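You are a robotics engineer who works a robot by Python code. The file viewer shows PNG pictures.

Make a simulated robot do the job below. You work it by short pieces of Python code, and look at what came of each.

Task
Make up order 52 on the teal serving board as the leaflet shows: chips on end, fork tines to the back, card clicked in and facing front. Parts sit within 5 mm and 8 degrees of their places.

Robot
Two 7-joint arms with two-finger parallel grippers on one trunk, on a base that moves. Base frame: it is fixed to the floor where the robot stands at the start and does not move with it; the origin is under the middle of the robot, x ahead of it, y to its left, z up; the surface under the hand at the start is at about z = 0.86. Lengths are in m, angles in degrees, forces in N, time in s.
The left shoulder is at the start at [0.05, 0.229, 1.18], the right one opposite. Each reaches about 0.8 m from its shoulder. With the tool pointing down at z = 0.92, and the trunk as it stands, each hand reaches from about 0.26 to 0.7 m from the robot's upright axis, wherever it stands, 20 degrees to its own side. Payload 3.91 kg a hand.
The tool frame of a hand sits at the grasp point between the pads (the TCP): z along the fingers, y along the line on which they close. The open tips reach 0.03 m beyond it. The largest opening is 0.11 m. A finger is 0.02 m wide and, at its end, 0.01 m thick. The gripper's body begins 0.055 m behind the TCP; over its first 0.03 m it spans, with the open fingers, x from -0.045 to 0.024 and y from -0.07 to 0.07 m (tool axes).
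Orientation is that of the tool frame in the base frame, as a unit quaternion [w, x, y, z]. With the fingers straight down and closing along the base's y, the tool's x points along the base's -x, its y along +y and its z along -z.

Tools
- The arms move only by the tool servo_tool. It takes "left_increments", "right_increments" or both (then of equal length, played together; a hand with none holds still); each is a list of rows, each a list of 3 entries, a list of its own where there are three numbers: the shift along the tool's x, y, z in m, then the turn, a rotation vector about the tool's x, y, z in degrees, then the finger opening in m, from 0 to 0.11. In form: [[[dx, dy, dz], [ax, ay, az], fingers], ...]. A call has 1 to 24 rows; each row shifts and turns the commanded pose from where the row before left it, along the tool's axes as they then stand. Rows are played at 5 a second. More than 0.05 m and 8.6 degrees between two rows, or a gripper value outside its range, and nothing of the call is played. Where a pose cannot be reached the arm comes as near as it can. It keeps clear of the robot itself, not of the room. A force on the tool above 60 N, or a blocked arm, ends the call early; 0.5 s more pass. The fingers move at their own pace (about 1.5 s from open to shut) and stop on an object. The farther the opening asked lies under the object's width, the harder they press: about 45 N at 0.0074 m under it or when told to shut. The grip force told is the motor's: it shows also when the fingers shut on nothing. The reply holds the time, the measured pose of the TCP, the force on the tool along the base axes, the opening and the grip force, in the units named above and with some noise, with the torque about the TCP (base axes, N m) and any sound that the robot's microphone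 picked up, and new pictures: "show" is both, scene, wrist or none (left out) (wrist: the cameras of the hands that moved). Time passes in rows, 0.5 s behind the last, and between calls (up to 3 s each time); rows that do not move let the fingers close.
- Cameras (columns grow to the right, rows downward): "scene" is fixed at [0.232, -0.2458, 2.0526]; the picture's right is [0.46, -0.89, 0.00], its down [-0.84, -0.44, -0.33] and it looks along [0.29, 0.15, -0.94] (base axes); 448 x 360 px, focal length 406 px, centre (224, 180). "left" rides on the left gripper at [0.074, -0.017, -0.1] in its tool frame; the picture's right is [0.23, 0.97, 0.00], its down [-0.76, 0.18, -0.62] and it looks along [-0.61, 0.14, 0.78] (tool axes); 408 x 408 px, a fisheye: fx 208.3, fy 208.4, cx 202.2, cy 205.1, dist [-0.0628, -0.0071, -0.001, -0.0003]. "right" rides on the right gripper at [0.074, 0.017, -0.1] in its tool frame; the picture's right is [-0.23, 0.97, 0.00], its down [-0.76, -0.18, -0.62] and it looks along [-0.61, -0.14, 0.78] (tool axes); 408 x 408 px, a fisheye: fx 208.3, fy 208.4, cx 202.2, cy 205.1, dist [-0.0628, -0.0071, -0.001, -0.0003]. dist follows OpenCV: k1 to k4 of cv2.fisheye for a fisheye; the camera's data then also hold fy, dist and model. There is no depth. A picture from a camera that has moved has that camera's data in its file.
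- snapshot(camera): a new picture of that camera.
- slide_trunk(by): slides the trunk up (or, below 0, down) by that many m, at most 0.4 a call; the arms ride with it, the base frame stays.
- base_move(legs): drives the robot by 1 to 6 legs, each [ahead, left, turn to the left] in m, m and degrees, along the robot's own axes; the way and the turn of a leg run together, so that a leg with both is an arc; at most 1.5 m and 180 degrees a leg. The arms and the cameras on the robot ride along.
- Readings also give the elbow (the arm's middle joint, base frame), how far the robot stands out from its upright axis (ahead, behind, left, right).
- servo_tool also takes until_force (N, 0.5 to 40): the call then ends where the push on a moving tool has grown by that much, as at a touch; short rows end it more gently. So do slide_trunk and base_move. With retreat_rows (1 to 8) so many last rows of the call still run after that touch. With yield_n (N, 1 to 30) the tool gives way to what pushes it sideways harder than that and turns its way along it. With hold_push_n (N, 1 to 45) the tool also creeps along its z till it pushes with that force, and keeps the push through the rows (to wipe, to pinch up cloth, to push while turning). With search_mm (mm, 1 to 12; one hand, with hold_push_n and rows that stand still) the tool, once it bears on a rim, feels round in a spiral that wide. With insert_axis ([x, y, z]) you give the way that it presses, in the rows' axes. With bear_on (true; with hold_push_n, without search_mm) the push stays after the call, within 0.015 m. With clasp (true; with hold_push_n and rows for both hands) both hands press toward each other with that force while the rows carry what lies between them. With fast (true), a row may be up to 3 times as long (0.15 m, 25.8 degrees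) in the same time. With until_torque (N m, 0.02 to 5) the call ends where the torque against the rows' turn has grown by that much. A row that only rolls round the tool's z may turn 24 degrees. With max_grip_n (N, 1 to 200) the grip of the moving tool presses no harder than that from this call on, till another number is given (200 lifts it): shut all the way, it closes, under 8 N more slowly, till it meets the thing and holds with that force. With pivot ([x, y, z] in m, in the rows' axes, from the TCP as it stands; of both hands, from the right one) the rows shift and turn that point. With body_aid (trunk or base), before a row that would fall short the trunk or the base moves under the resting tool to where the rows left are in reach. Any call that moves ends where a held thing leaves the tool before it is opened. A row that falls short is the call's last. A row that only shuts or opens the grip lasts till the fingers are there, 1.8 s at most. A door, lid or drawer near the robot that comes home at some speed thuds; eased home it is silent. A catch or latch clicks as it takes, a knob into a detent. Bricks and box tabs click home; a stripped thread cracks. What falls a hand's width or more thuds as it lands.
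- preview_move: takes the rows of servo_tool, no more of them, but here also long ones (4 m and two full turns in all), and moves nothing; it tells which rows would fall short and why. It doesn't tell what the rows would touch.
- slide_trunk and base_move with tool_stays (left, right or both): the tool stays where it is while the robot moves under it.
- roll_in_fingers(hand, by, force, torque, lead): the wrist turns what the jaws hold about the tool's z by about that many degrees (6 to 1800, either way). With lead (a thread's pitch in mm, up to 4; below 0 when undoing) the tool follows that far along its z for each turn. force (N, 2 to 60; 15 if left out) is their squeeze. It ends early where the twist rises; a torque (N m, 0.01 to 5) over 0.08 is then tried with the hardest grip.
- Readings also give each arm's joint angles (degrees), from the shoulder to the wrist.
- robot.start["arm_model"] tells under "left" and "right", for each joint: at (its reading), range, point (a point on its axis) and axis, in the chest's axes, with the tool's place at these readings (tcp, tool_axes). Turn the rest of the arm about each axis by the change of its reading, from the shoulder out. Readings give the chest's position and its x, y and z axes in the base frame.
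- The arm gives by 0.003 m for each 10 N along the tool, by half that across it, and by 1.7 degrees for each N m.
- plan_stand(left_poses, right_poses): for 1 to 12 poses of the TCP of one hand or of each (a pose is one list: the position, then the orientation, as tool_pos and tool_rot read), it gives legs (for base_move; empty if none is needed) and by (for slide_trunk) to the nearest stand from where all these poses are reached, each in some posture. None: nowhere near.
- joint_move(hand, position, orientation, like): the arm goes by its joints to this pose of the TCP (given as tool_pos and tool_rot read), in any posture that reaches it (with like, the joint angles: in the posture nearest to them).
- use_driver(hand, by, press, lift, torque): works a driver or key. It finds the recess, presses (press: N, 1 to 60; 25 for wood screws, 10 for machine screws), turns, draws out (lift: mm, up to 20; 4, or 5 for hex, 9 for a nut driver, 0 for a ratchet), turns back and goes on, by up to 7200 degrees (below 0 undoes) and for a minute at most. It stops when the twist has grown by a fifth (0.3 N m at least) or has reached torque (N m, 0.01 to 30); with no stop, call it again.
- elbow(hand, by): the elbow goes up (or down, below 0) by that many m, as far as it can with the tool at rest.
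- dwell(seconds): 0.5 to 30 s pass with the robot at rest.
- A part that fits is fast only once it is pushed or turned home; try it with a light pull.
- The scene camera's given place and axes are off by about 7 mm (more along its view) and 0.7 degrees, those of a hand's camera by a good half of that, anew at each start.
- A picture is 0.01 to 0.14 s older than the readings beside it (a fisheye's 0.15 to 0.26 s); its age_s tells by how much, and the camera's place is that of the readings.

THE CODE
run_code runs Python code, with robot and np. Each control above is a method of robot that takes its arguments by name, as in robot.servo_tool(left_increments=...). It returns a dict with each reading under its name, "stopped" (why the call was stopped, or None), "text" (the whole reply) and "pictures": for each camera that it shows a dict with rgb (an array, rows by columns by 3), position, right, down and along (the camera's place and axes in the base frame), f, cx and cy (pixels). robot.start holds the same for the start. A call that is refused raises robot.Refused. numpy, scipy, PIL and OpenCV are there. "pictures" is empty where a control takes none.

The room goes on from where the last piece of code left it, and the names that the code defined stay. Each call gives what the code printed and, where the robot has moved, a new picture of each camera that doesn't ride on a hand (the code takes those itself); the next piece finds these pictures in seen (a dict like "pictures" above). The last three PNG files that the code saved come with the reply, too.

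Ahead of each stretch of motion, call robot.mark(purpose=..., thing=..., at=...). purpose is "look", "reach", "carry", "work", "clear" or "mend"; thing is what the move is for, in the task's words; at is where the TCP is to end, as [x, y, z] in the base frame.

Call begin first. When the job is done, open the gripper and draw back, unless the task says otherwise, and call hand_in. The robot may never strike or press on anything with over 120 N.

Request:
begin()

```text
The code runs in /workdir/runs/start0.
time_s: 0.0
left_tool_pos: [0.4121, 0.2132, 1.133]
left_tool_rot: [0.0, 0.0, 1.0, 0.0]
left_wrist_force: [0.7, 0.2, -1.0]
left_ft_torque: [-0.01, -0.02, -0.01]
left_width: 0.1102
left_gripper_force: 0.1
left_joint angles: [93.3, 48.0, -66.8, 108.4, 100.8, -113.4, 63.2]
left_elbow: [0.2678, 0.4467, 1.1996]
right_tool_pos: [0.4024, -0.1083, 1.2042]
right_tool_rot: [0.0, 0.001, 1.0, 0.0]
right_wrist_force: [0.2, -0.4, 0.0]
right_ft_torque: [-0.01, 0.01, -0.01]
right_width: 0.1101
right_gripper_force: 0.0
right_joint angles: [123.9, 31.8, -93.4, 98.2, -59.2, 100.0, -111.6]
right_elbow: [0.2773, -0.3722, 1.3308]
trunk travel left (down, up): [-0.4, 0.103]
robot x, y, heading: [0.0039, 0.0017, -0.3]
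stands out: [0.458, 0.295, 0.517, 0.435]
chest position: [0.0, 0.0001, 1.18]
chest axes: [[1.0, 0.0, 0.0], [0.0, 1.0, 0.0], [0.0, 0.0, 1.0]]
at 0 s; pictures: scene
```

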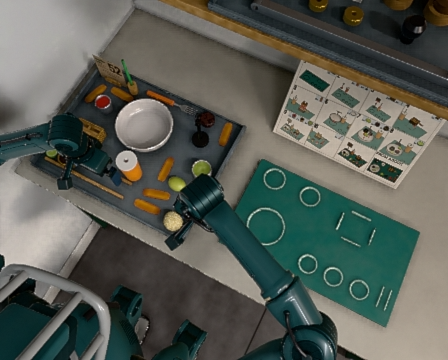

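```python
from PIL import Image
import cv2, json
print(robot.start.keys())
for k,v in robot.start.items():
    if k not in('pictures','text'): print(k, v)
P={}
for c in ['scene','left','right']:
    r=robot.snapshot(camera=c)
    P[c]=r['pictures'][c]
    print(c,{k:v for k,v in P[c].items() if k!='rgb'})
def save(name,img,s=3):
    im=Image.fromarray(np.asarray(img).astype(np.uint8)); im=im.resize((int(im.width*s),int(im.height*s)),Image.BICUBIC); im.save(name)
for c in P: save(c+'.png',P[c]['rgb'],3)
```

```text
dict_keys(['stopped', 'text', 'time_s', 'left_tool_pos', 'left_tool_rot', 'left_wrist_force', 'left_ft_torque', 'left_width', 'left_gripper_force', 'left_joint angles', 'left_elbow', 'right_tool_pos', 'right_tool_rot', 'right_wrist_force', 'right_ft_torque', 'right_width', 'right_gripper_force', 'right_joint angles', 'right_elbow', 'trunk travel left (down, up)', 'robot x, y, heading', 'stands out', 'chest position', 'chest axes', 'pictures', 'arm_model'])
stopped None
time_s 0.0
left_tool_pos [0.4121, 0.2132, 1.133]
left_tool_rot [0.0, 0.0, 1.0, 0.0]
left_wrist_force [0.7, 0.2, -1.0]
left_ft_torque [-0.01, -0.02, -0.01]
left_width 0.1102
left_gripper_force 0.1
left_joint angles [93.3, 48.0, -66.8, 108.4, 100.8, -113.4, 63.2]
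left_elbow [0.2678, 0.4467, 1.1996]
right_tool_pos [0.4024, -0.1083, 1.2042]
right_tool_rot [0.0, 0.001, 1.0, 0.0]
right_wrist_force [0.2, -0.4, 0.0]
right_ft_torque [-0.01, 0.01, -0.01]
right_width 0.1101
right_gripper_force 0.0
right_joint angles [123.9, 31.8, -93.4, 98.2, -59.2, 100.0, -111.6]
right_elbow [0.2773, -0.3722, 1.3308]
trunk travel left (down, up) [-0.4, 0.103]
robot x, y, heading [0.0039, 0.0017, -0.3]
stands out [0.458, 0.295, 0.517, 0.435]
chest position [0.0, 0.0001, 1.18]
chest axes [[1.0, 0.0, 0.0], [0.0, 1.0, 0.0], [0.0, 0.0, 1.0]]
arm_model {'left': {'at': [93.27, 47.99, -66.82, 108.35, 100.84, -113.44, 63.16], 'range': [[-66.0, 170.0], [-23.0, 147.0], [-147.0, 147.0], [2.0, 144.0], [-164.0, 164.0], [-115.0, 115.0], [-172.0, 172.0]], 'point': [[0.05, 0.1646, 0.0], [0.05, 0.229, 0.0], [0.1121, 0.2981, 0.0035], [0.2703, 0.447, 0.0205], [0.327, 0.3788, 0.0621], [0.4118, 0.2119, 0.1433], [0.4118, 0.2119, 0.0883]], 'axis': [[0.0, -1.0, 0.0], [-0.057, 0.0, 0.9984], [-0.6681, -0.743, -0.0382], [0.3444, -0.2634, -0.9011], [-0.4156, 0.8179, -0.3979], [-0.8916, -0.4529, 0.0003], [0.0002, 0.0003, 1.0]], 'slides': [False, False, False, False, False, False, False], 'tcp': [0.4118, 0.2119, -0.0467], 'tool_axes': [[-1.0, -0.0015, 0.0002], [-0.0015, 1.0, -0.0003], [-0.0002, -0.0003, -1.0]]}, 'right': {'at': [123.94, 31.79, -93.37, 98.23, -59.19, 100.01, -111.57], 'range': [[-66.0, 170.0], [-23.0, 147.0], [-147.0, 147.0], [2.0, 144.0], [-164.0, 164.0], [-115.0, 115.0], [-172.0, 172.0]], 'point': [[0.05, -0.1646, 0.0], [0.05, -0.229, 0.0], [0.1156, -0.278, 0.0441], [0.278, -0.3753, 0.152], [0.3282, -0.2955, 0.1788], [0.4023, -0.1088, 0.2144], [0.4023, -0.1087, 0.1594]], 'axis': [[0.0, -1.0, 0.0], [0.5583, 0.0, -0.8297], [0.7052, -0.5268, 0.4745], [-0.5316, 0.05, 0.8455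], [0.3633, 0.9152, 0.1743], [-0.9294, 0.369, -0.0004], [0.0005, 0.0003, -1.0]], 'slides': [False, False, False, False, False, False, False], 'tcp': [0.4024, -0.1087, 0.0244], 'tool_axes': [[-1.0, 0.0015, -0.0005], [0.0015, 1.0, 0.0003], [0.0005, 0.0003, -1.0]]}}
scene {'position': array([ 0.232 , -0.2458,  2.0526]), 'right': array([ 0.4641, -0.8858,  0.    ]), 'down': array([-0.8359, -0.438 , -0.3306]), 'along': array([ 0.2929,  0.1535, -0.9438]), 'f': 405.6, 'cx': 224.0, 'cy': 180.0, 'age_s': 0.04}
left {'position': array([0.3375, 0.1948, 1.2324]), 'right': array([-0.2287,  0.9735, -0.0017]), 'down': array([0.7605, 0.1797, 0.6241]), 'along': array([ 0.6079,  0.1414, -0.7813]), 'f': 208.3, 'cx': 202.2, 'cy': 205.1, 'fy': 208.4, 'dist': array([-0.0628, -0.0071, -0.001 , -0.0003]), 'model': 'fisheye', 'age_s': 0.233}
right {'position': array([ 0.3299, -0.0921,  1.3048]), 'right': array([0.2287, 0.9735, 0.0019]), 'down': array([ 0.7611, -0.18  ,  0.6231]), 'along': array([ 0.6069, -0.141 , -0.7822]), 'f': 208.3, 'cx': 202.2, 'cy': 205.1, 'fy': 208.4, 'dist': array([-0.0628, -0.0071, -0.001 , -0.0003]), 'model': 'fisheye', 'age_s': 0.173}
at 0 s; pictures: scene.png, left.png, right.png
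```

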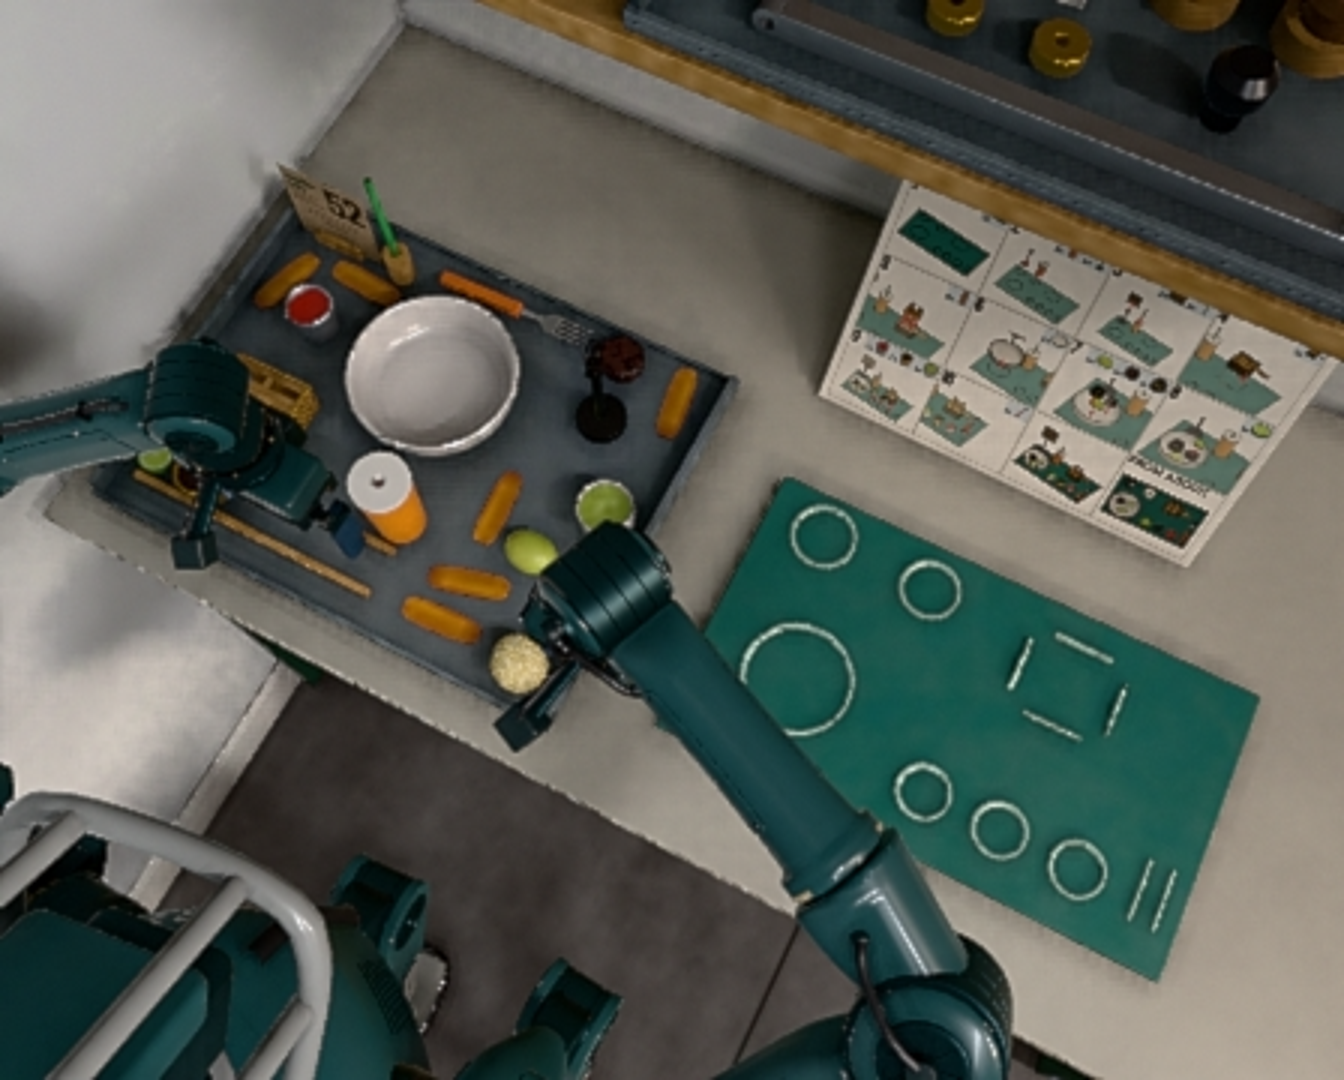

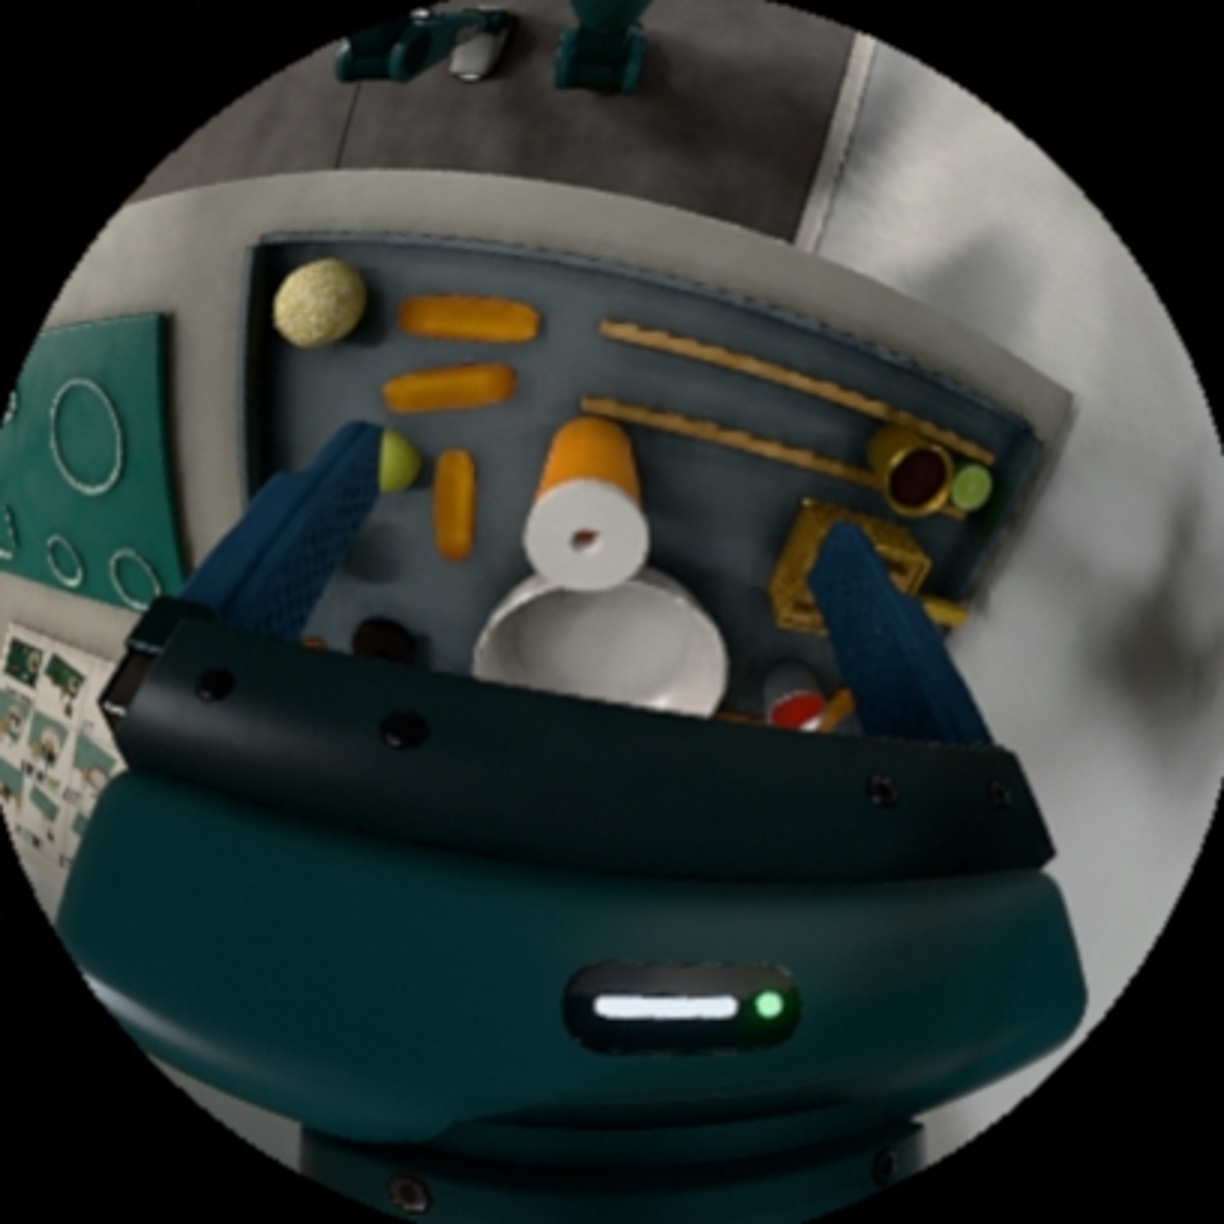

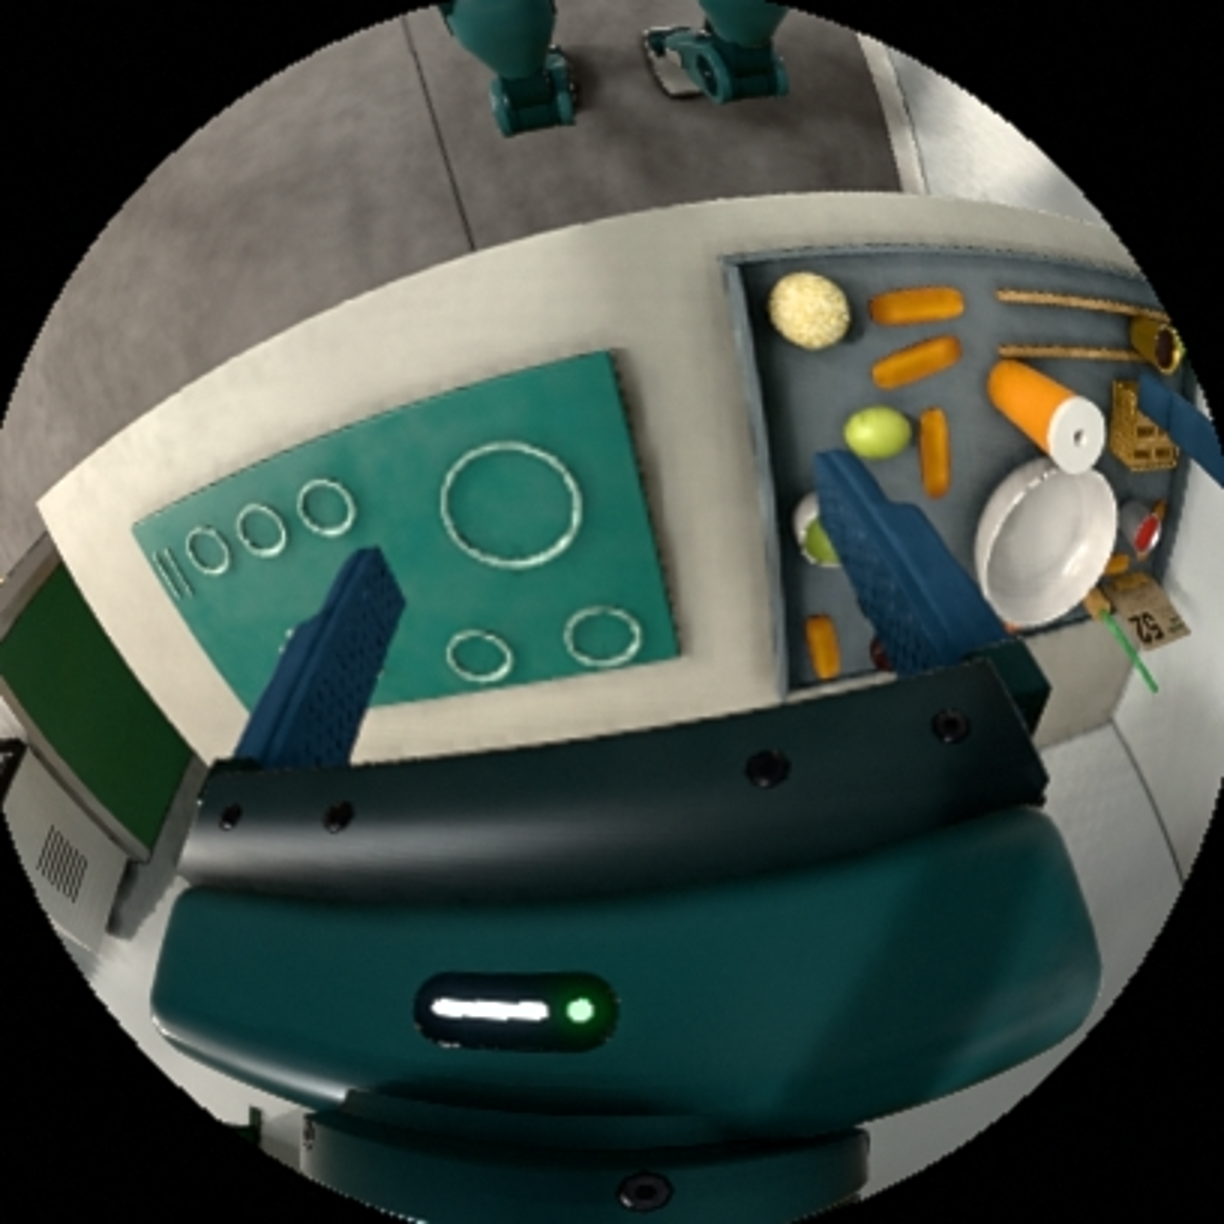

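```python
def avg(c,n=8):
    ims=[];
    for i in range(n):
        p=robot.snapshot(camera=c)['pictures'][c]; ims.append(p['rgb'].astype(float))
    p=dict(p); p['rgb']=np.mean(ims,0); return p
S0=avg('scene',12)
def crop(name,img,x0,y0,x1,y1,s=8,rot=0,gamma=1):
    a=np.clip(np.asarray(img,float)[y0:y1,x0:x1],0,255)
    a=255*(a/255)**gamma
    a=cv2.resize(a.astype(np.float32),None,fx=s,fy=s,interpolation=cv2.INTER_CUBIC)
    im=Image.fromarray(np.clip(a,0,255).astype(np.uint8))
    if rot: im=im.rotate(rot,expand=True)
    im.save(name)
crop('a.png',S0['rgb'],265,50,448,195,8)
crop('b.png',S0['rgb'],20,40,255,255,6,gamma=0.8)
print(robot.snapshot(camera='scene')['time_s'] if 'time_s' in robot.snapshot(camera='scene') else robot.snapshot(camera='scene').keys())
```

```text
dict_keys(['stopped', 'text', 'taken', 'pictures'])
at 0 s; pictures: a.png, b.png
```

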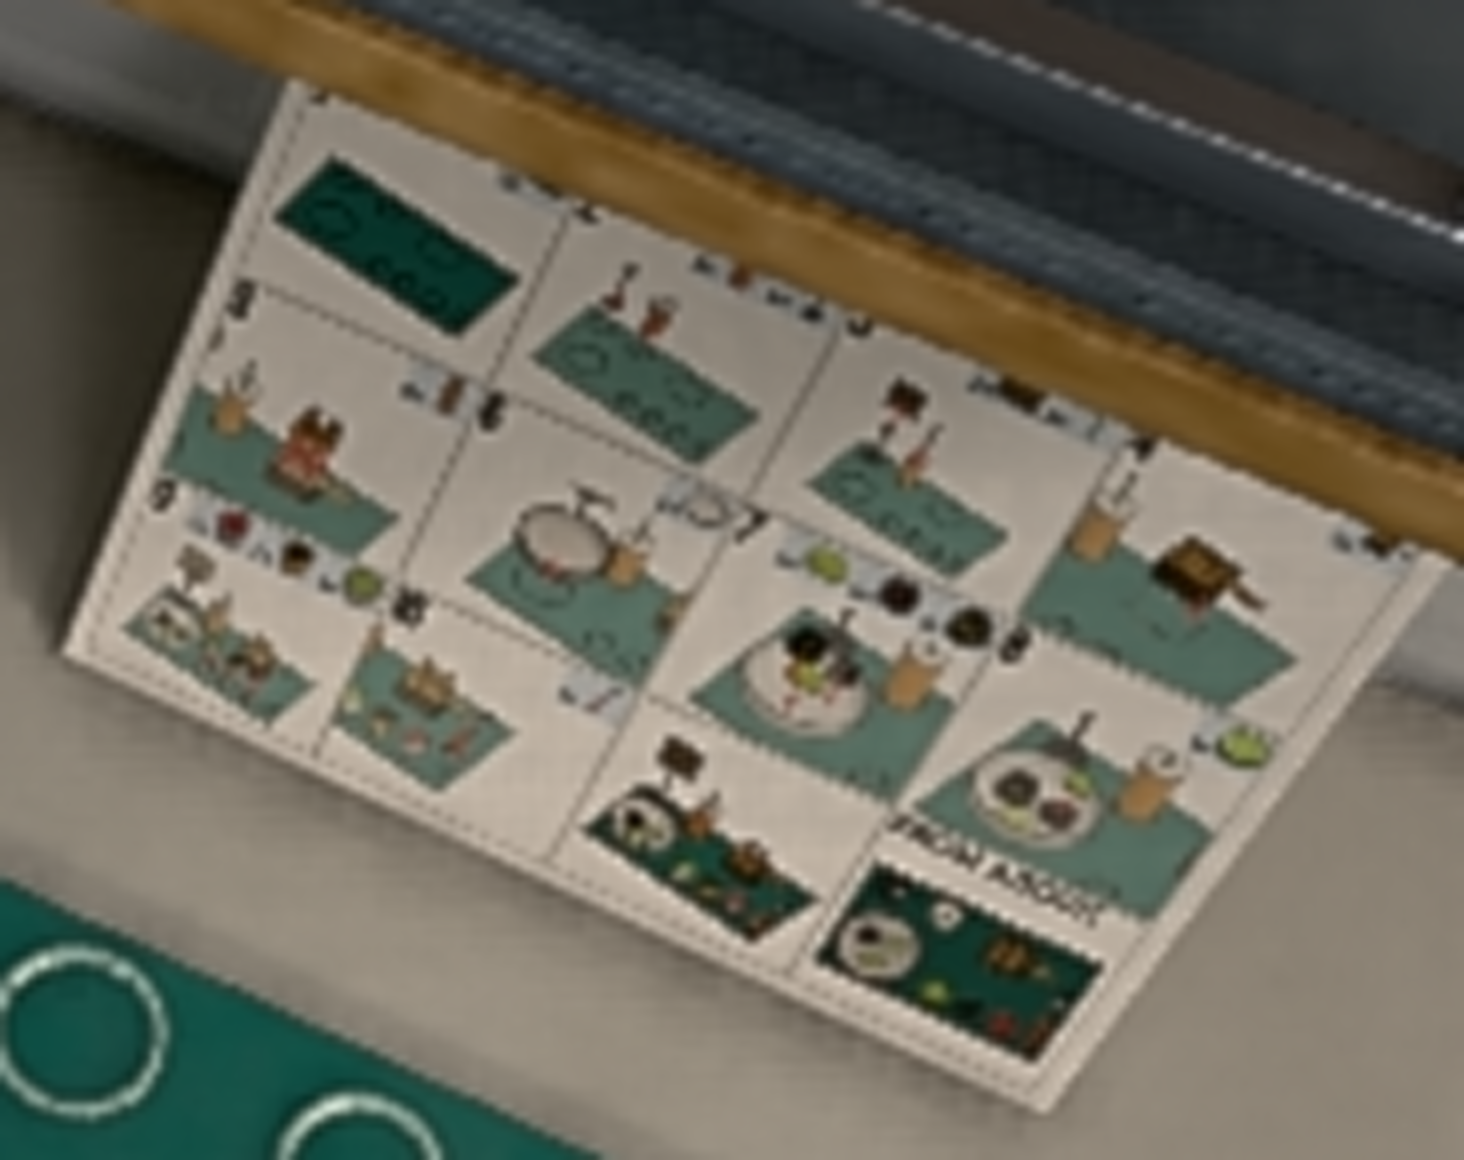

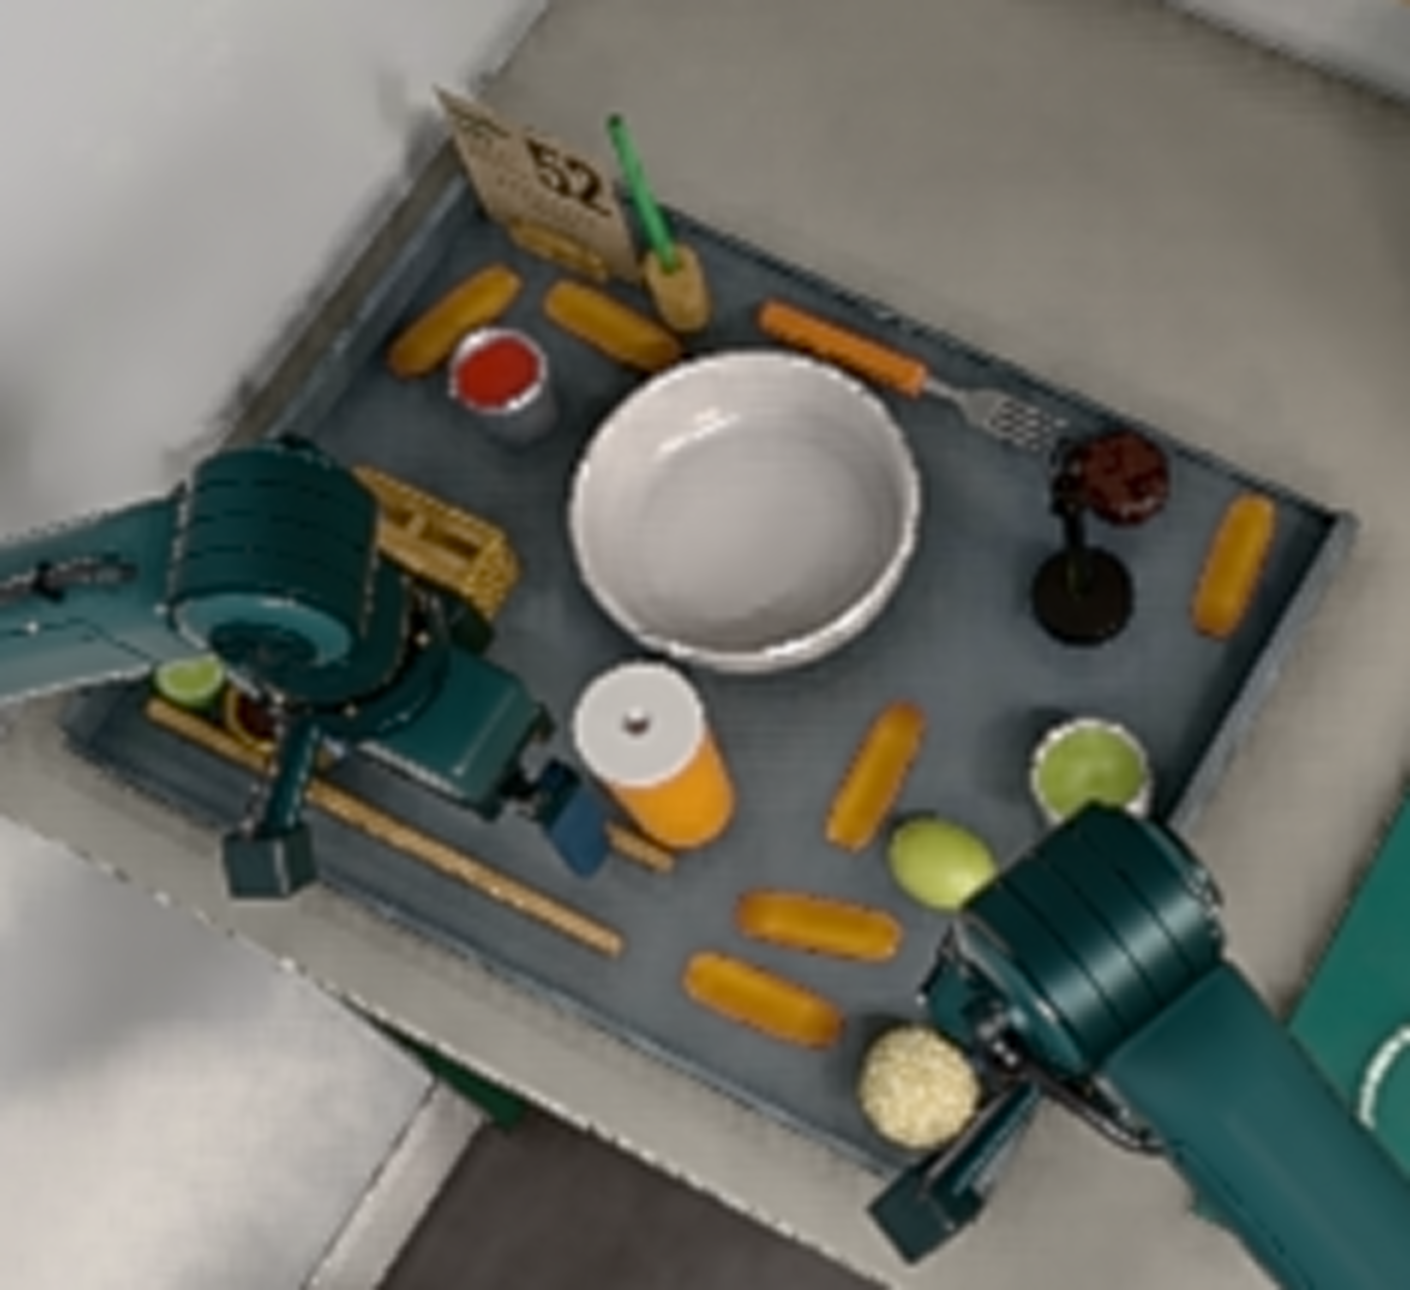

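```python
from scipy.spatial.transform import Rotation as Rot
def ray(p,u,v):
    if p.get('model')=='fisheye':
        x=(u-p['cx'])/p['f']; y=(v-p['cy'])/p['fy']; td=np.hypot(x,y); t=td; k=p['dist']
        for i in range(20):
            f=t*(1+k[0]*t**2+k[1]*t**4+k[2]*t**6+k[3]*t**8)-td
            t-=f/(1+3*k[0]*t**2+5*k[1]*t**4+7*k[2]*t**6+9*k[3]*t**8)
        s=np.sin(t)/max(td,1e-9); d=np.array([x*s,y*s,np.cos(t)])
    else:
        d=np.array([(u-p['cx'])/p['f'],(v-p['cy'])/p['f'],1.]); d/=np.linalg.norm(d)
    w=d[0]*np.array(p['right'])+d[1]*np.array(p['down'])+d[2]*np.array(p['along'])
    return w/np.linalg.norm(w)
def proj(p,X):
    X=np.asarray(X,float); d=X-np.array(p['position'])
    x=d@np.array(p['right']); y=d@np.array(p['down']); z=d@np.array(p['along'])
    if p.get('model')=='fisheye':
        r=np.hypot(x,y); t=np.arctan2(r,z); k=p['dist']
        td=t*(1+k[0]*t**2+k[1]*t**4+k[2]*t**6+k[3]*t**8); s=td/np.maximum(r,1e-12)
        return np.stack([p['cx']+p['f']*x*s,p['cy']+p['fy']*y*s],-1)
    return np.stack([p['cx']+p['f']*x/z,p['cy']+p['f']*y/z],-1)
def hit(p,u,v,z):
    d=ray(p,u,v); o=np.array(p['position']); return o+d*(z-o[2])/d[2]
def tri(obs):
    A=np.zeros((3,3)); b=np.zeros(3)
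    for p,u,v in obs:
        d=ray(p,u,v); M=np.eye(3)-np.outer(d,d); A+=M; b+=M@np.array(p['position'])
    X=np.linalg.solve(A,b)
    res=[np.linalg.norm(np.cross(X-np.array(p['position']),ray(p,u,v))) for p,u,v in obs]
    return X,np.round(res,4)
np.set_printoptions(precision=4,suppress=True,linewidth=150)
L0=avg('left',8); R0=avg('right',8)
def ortho(p,z,x0,x1,y0,y1,res=0.0005,name=None,grid=0.05,gamma=0.8,marks=None):
    # top view: up = +x, left = +y
    xs=np.arange(x1,x0,-res); ys=np.arange(y1,y0,-res)
    X=np.stack(np.meshgrid(xs,ys,indexing='ij'),-1); X=np.concatenate([X,np.full(X.shape[:2]+(1,),z)],-1)
    uv=proj(p,X).astype(np.float32)
    a=cv2.remap(np.asarray(p['rgb'],np.float32),uv[...,0],uv[...,1],cv2.INTER_CUBIC)
    a=255*(np.clip(a,0,255)/255)**gamma
    a=np.ascontiguousarray(a.astype(np.uint8))
    raw=a.copy()
    if grid:
        ov=a.copy()
        for x in np.arange(np.ceil(x0/grid)*grid,x1,grid):
            r=int(round((x1-x)/res)); cv2.line(ov,(0,r),(a.shape[1],r),(255,255,0),1)
        for y in np.arange(np.ceil(y0/grid)*grid,y1,grid):
            c=int(round((y1-y)/res)); cv2.line(ov,(c,0),(c,a.shape[0]),(255,255,0),1)
        a=cv2.addWeighted(a,0.7,ov,0.3,0)
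        for x in np.arange(np.ceil(x0/grid)*grid,x1,grid):
            r=int(round((x1-x)/res)); cv2.putText(a,'%.2f'%x,(2,r-2),0,0.45,(255,255,0),1)
        for y in np.arange(np.ceil(y0/grid)*grid,y1,grid):
            c=int(round((y1-y)/res)); cv2.putText(a,'%.2f'%y,(c+2,12),0,0.45,(255,255,0),1)
    if marks:
        for m in marks:
            c=(int(round((y1-m[1])/res)),int(round((x1-m[0])/res)))
            cv2.drawMarker(a,c,(255,0,255),cv2.MARKER_CROSS,10,1)
            if len(m)>2 and m[2]: cv2.circle(a,c,int(round(m[2]/res)),(255,0,255),1)
    if name: Image.fromarray(a).save(name)
    return raw
ortho(S0,0.86,0.2,0.9,-0.65,0.55,0.0008,'a.png')
ortho(R0,0.86,0.2,0.9,-0.65,0.55,0.0008,'b.png')
ortho(L0,0.86,0.2,0.9,-0.65,0.55,0.0008,'c.png')
```

```text
at 0 s; pictures: a.png, b.png, c.png
```

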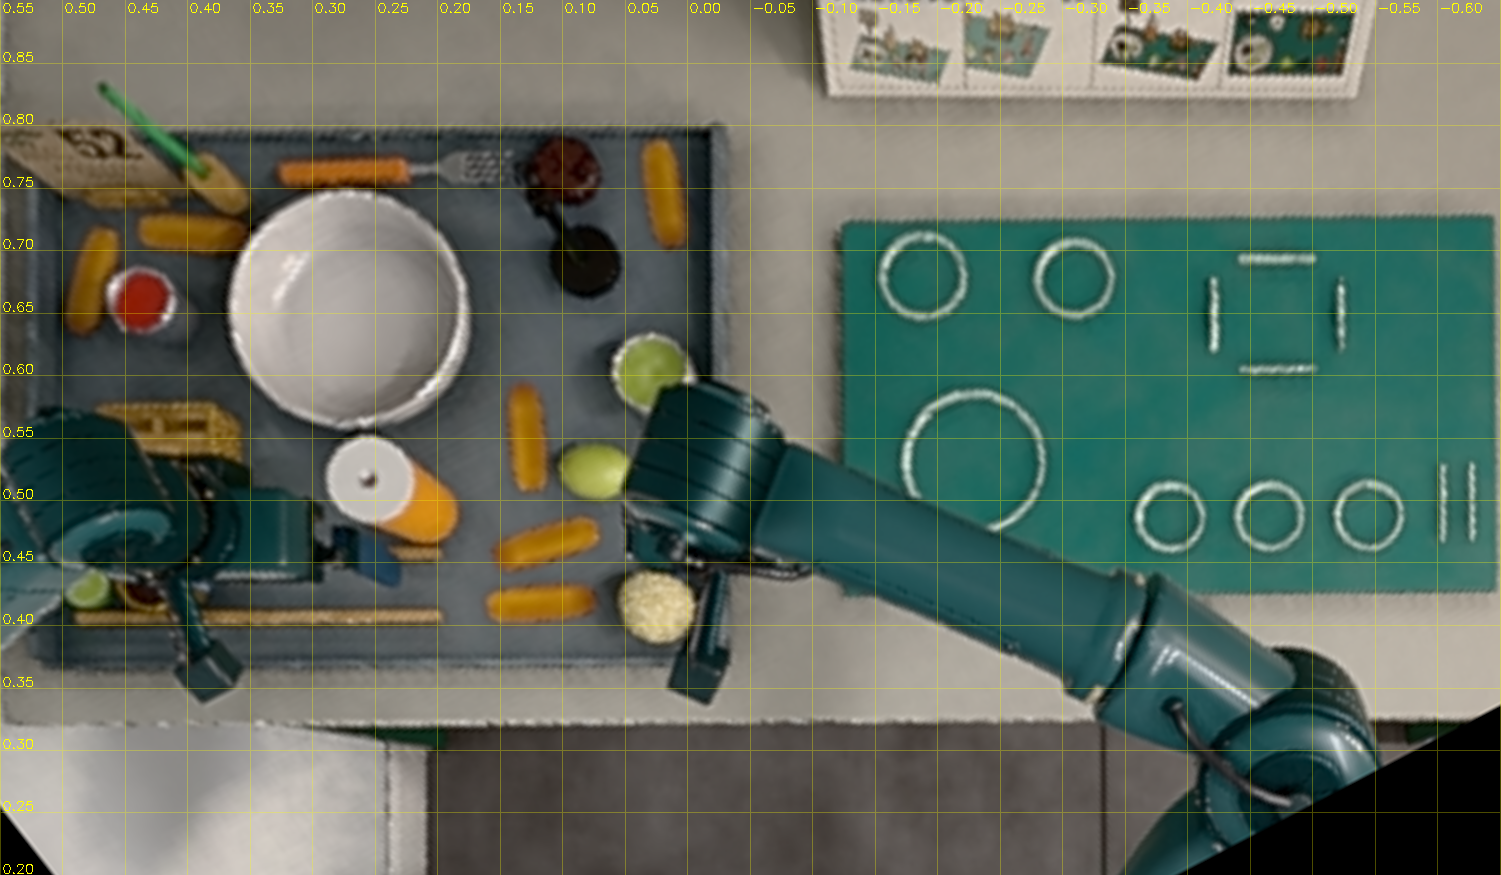

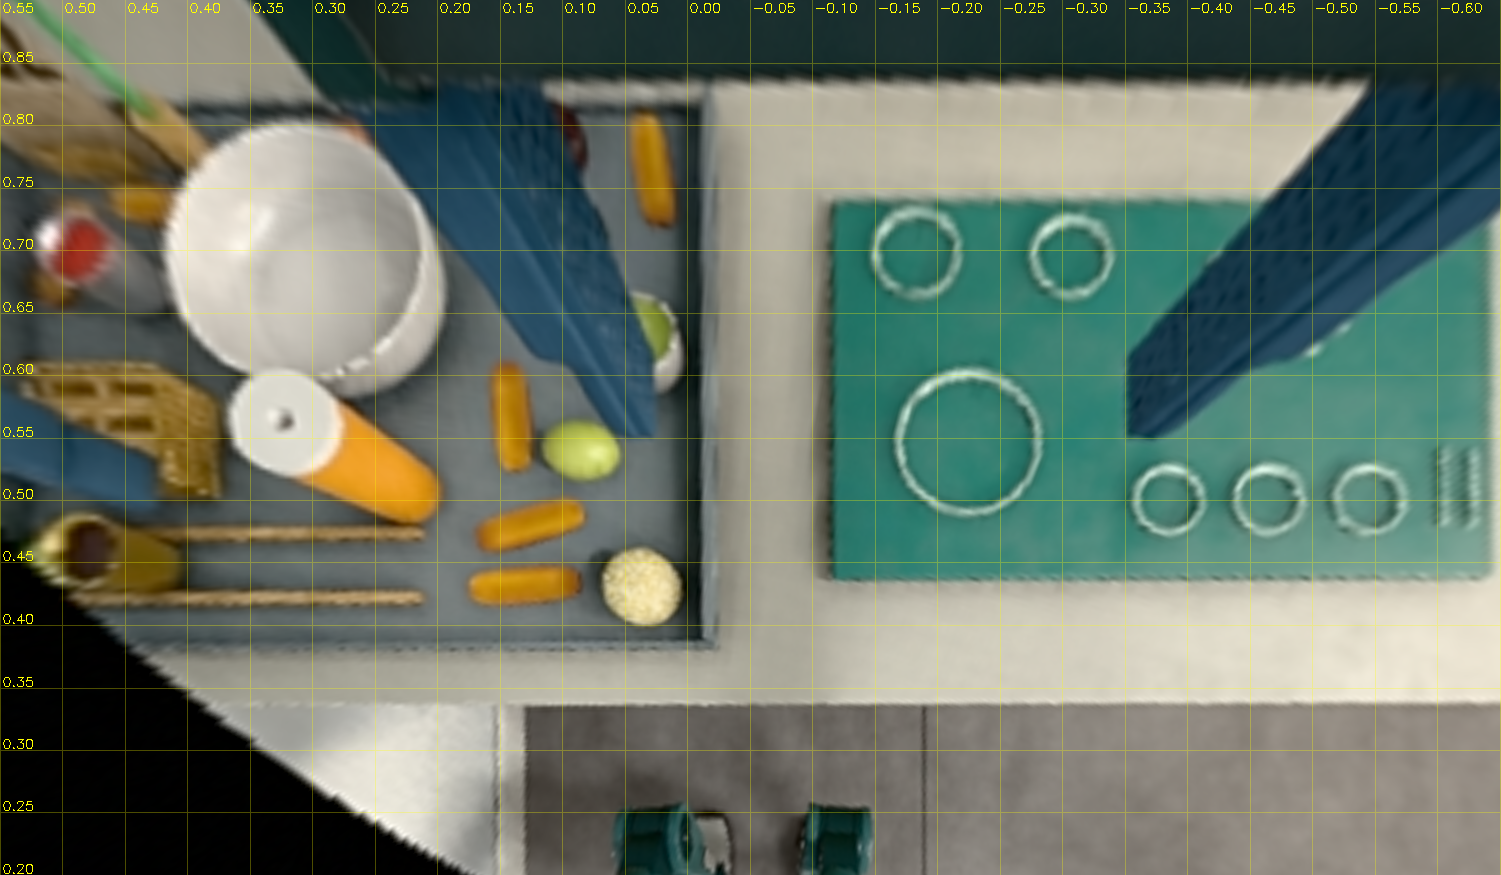

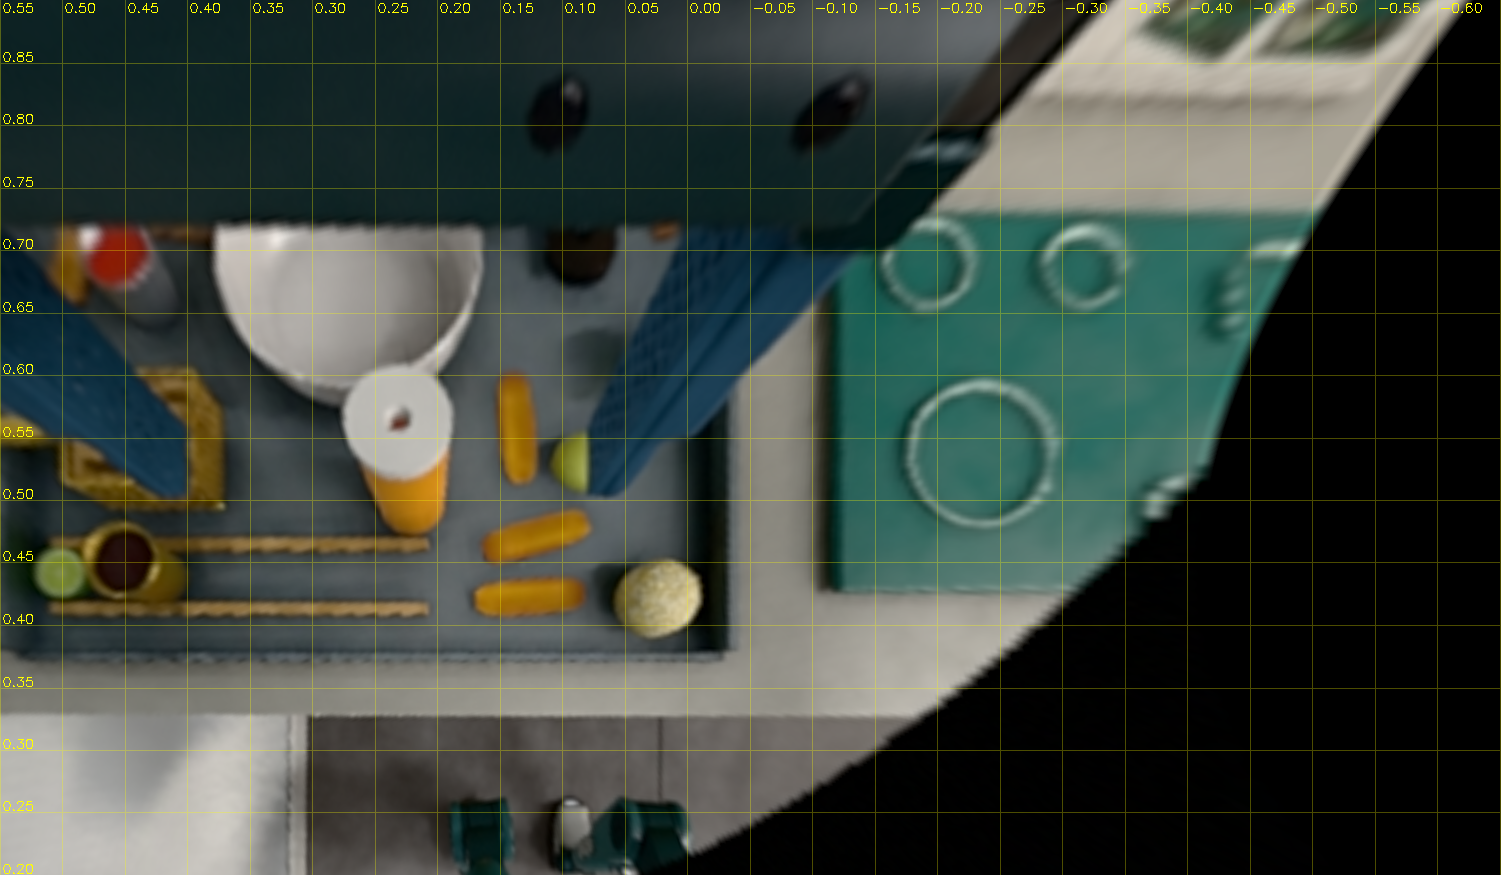

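```python
for z in [0.86,1.1,1.2,1.3,1.4]:
    print(z,'shelf low edge',hit(S0,301,60,z),hit(S0,440,119,z),'wall corner',hit(S0,135,8,z))
# leaflet
BL=hit(S0,265+62/8-.5,50+655/8-.5,0.86); BR=hit(S0,265+1047/8-.5,50+1113/8-.5,0.86); print(BL,BR)
for nm,(u,v),y in [('TL',(265+290/8-.5,50+85/8-.5),BL[1]),('TR',(265+1452/8-.5,50+568/8-.5),BR[1])]:
    d=ray(S0,u,v); o=S0['position']; print(nm,o+d*(y-o[1])/d[1])
print('knee1',tri([(S0,370/3,862/3),(L0,600/3,85/3),(R0,745/3,98/3)]))
print('knee2',tri([(S0,585/3,975/3),(L0,372/3,78/3),(R0,535/3,128/3)]))
crop('a.png',S0['rgb'],0,220,260,360,5,gamma=0.7)
ortho(S0,1.0,-0.2,0.5,-0.5,0.6,0.001,'b.png')
crop('c.png',S0['rgb'],120,0,448,130,4,gamma=0.7)
```

```text
0.86 shelf low edge [ 1.1177 -0.0838  0.86  ] [ 1.1201 -0.5824  0.86  ] wall corner [1.0416 0.5461 0.86  ]
1.1 shelf low edge [ 0.9395 -0.1164  1.1   ] [ 0.9413 -0.5147  1.1   ] wall corner [0.8787 0.3867 1.1   ]
1.2 shelf low edge [ 0.8652 -0.13    1.2   ] [ 0.8669 -0.4864  1.2   ] wall corner [0.8108 0.3203 1.2   ]
1.3 shelf low edge [ 0.791  -0.1436  1.3   ] [ 0.7924 -0.4582  1.3   ] wall corner [0.7429 0.2539 1.3   ]
1.4 shelf low edge [ 0.7167 -0.1571  1.4   ] [ 0.718 -0.43   1.4  ] wall corner [0.675  0.1875 1.4   ]
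[ 0.8233 -0.1131  0.86  ] [ 0.823  -0.5344  0.86  ]
TL [ 0.9545 -0.1131  1.0788]
TR [ 0.9555 -0.5344  1.0852]
knee1 (array([0.17  , 0.1457, 0.4352]), array([0.0133, 0.0077, 0.0173]))
knee2 (array([ 0.1747, -0.1536,  0.4377]), array([0.0022, 0.0058, 0.008 ]))
at 0 s; pictures: a.png, b.png, c.png
```

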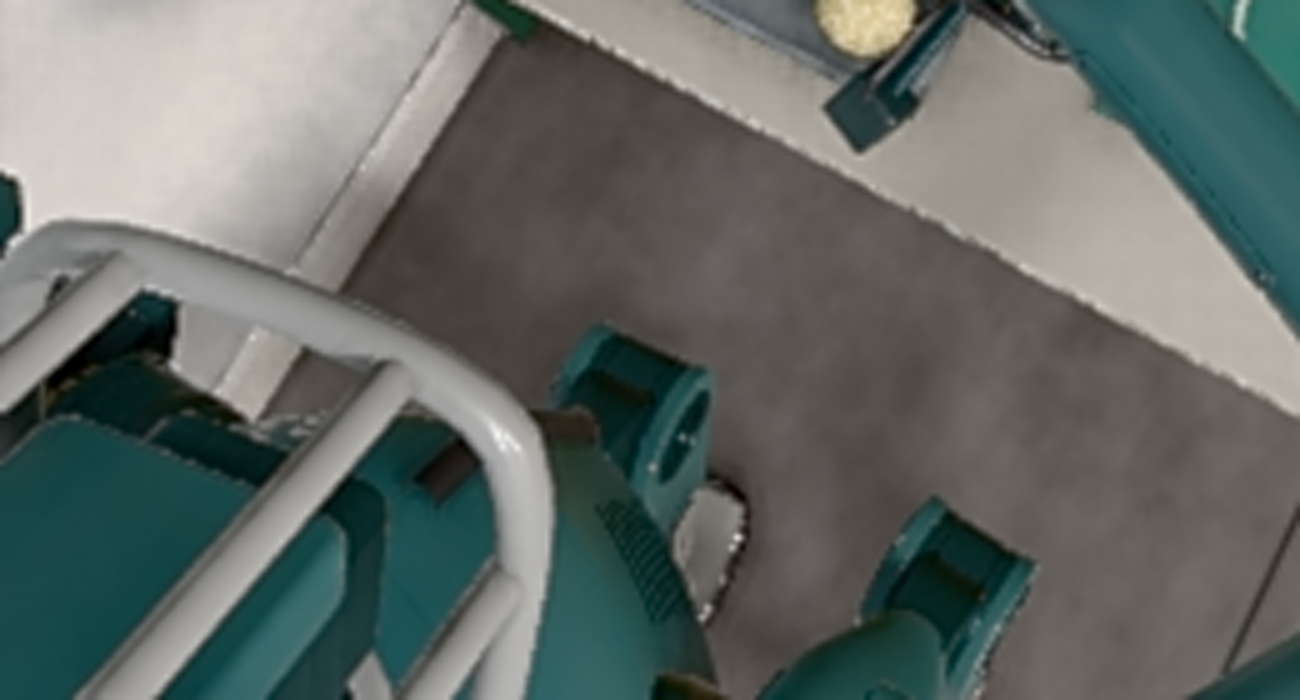

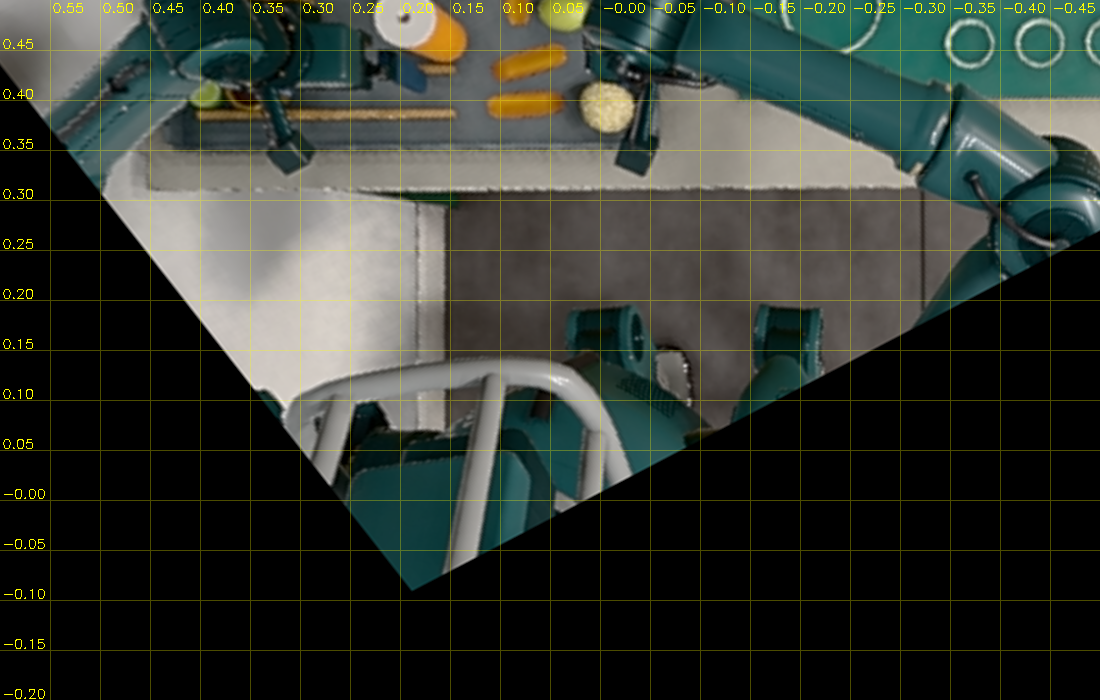

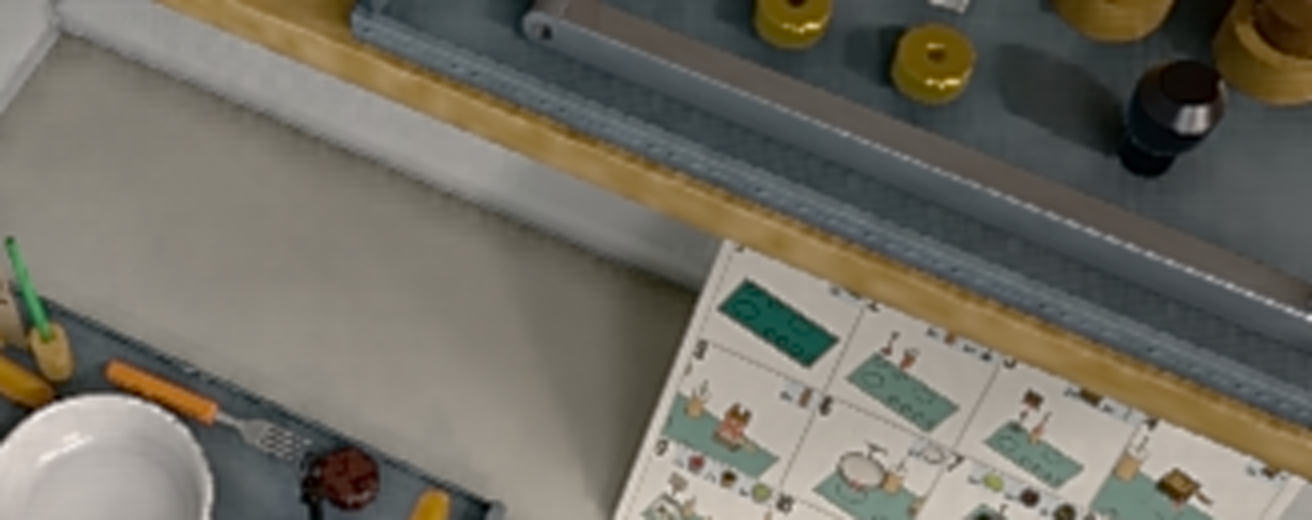

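```python
for i in range(3):
    r=robot.snapshot(camera='right'); p=r['pictures']['right']; print(repr(p['position']),p['along'],p['age_s'],r['taken'])
print(r['text'])
AM=robot.start['arm_model']
def fk(h,q):
    m=AM[h]; T=np.eye(4); pts=[]
    for i in range(7):
        pts.append((T@np.r_[m['point'][i],1])[:3])
        ax=np.array(m['axis'][i]); ax/=np.linalg.norm(ax)
        Rm=Rot.from_rotvec(ax*np.radians(q[i]-m['at'][i])).as_matrix(); pt=np.array(m['point'][i])
        A=np.eye(4); A[:3,:3]=Rm; A[:3,3]=pt-Rm@pt; T=T@A
    return (T@np.r_[m['tcp'],1])[:3], T[:3,:3]@np.array(m['tool_axes']).T, np.array(pts)
for h in AM:
    best=max((np.linalg.norm(fk(h,list(AM[h]['at'][:3])+[e]+list(AM[h]['at'][4:]))[2][5]-np.array(AM[h]['point'][1])),e) for e in range(2,60))
    print(h,best)
print(robot.plan_stand(right_poses=[[0.69,0.08,0.9,0,0,1,0],[0.68,-0.19,0.92,0,0,1,0]]))
print(robot.plan_stand(left_poses=[[0.735,0.44,0.95,0,0,1,0]]))
```

```text
array([ 0.3299, -0.0921,  1.3048]) [ 0.6069 -0.141  -0.7822] 0.173 
array([ 0.3299, -0.0921,  1.3048]) [ 0.6069 -0.141  -0.7822] 0.173 
array([ 0.3299, -0.0921,  1.3048]) [ 0.6069 -0.141  -0.7822] 0.173 
taken
left (np.float64(0.6112236572972745), 8)
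right (np.float64(0.6112358758740859), 8)
{'stopped': None, 'text': 'legs: [[0.15, 0.075, 0.0], [0.0, 0.0, 15.0]]\nby: 0.0', 'legs': [[0.15, 0.075, 0.0], [0.0, 0.0, 15.0]], 'by': 0.0, 'pictures': {}}
{'stopped': None, 'text': 'legs: [[0.15, 0.15, 0.0], [0.0, 0.0, -15.0]]\nby: 0.0', 'legs': [[0.15, 0.15, 0.0], [0.0, 0.0, -15.0]], 'by': 0.0, 'pictures': {}}
at 0 s; pictures: scene
```

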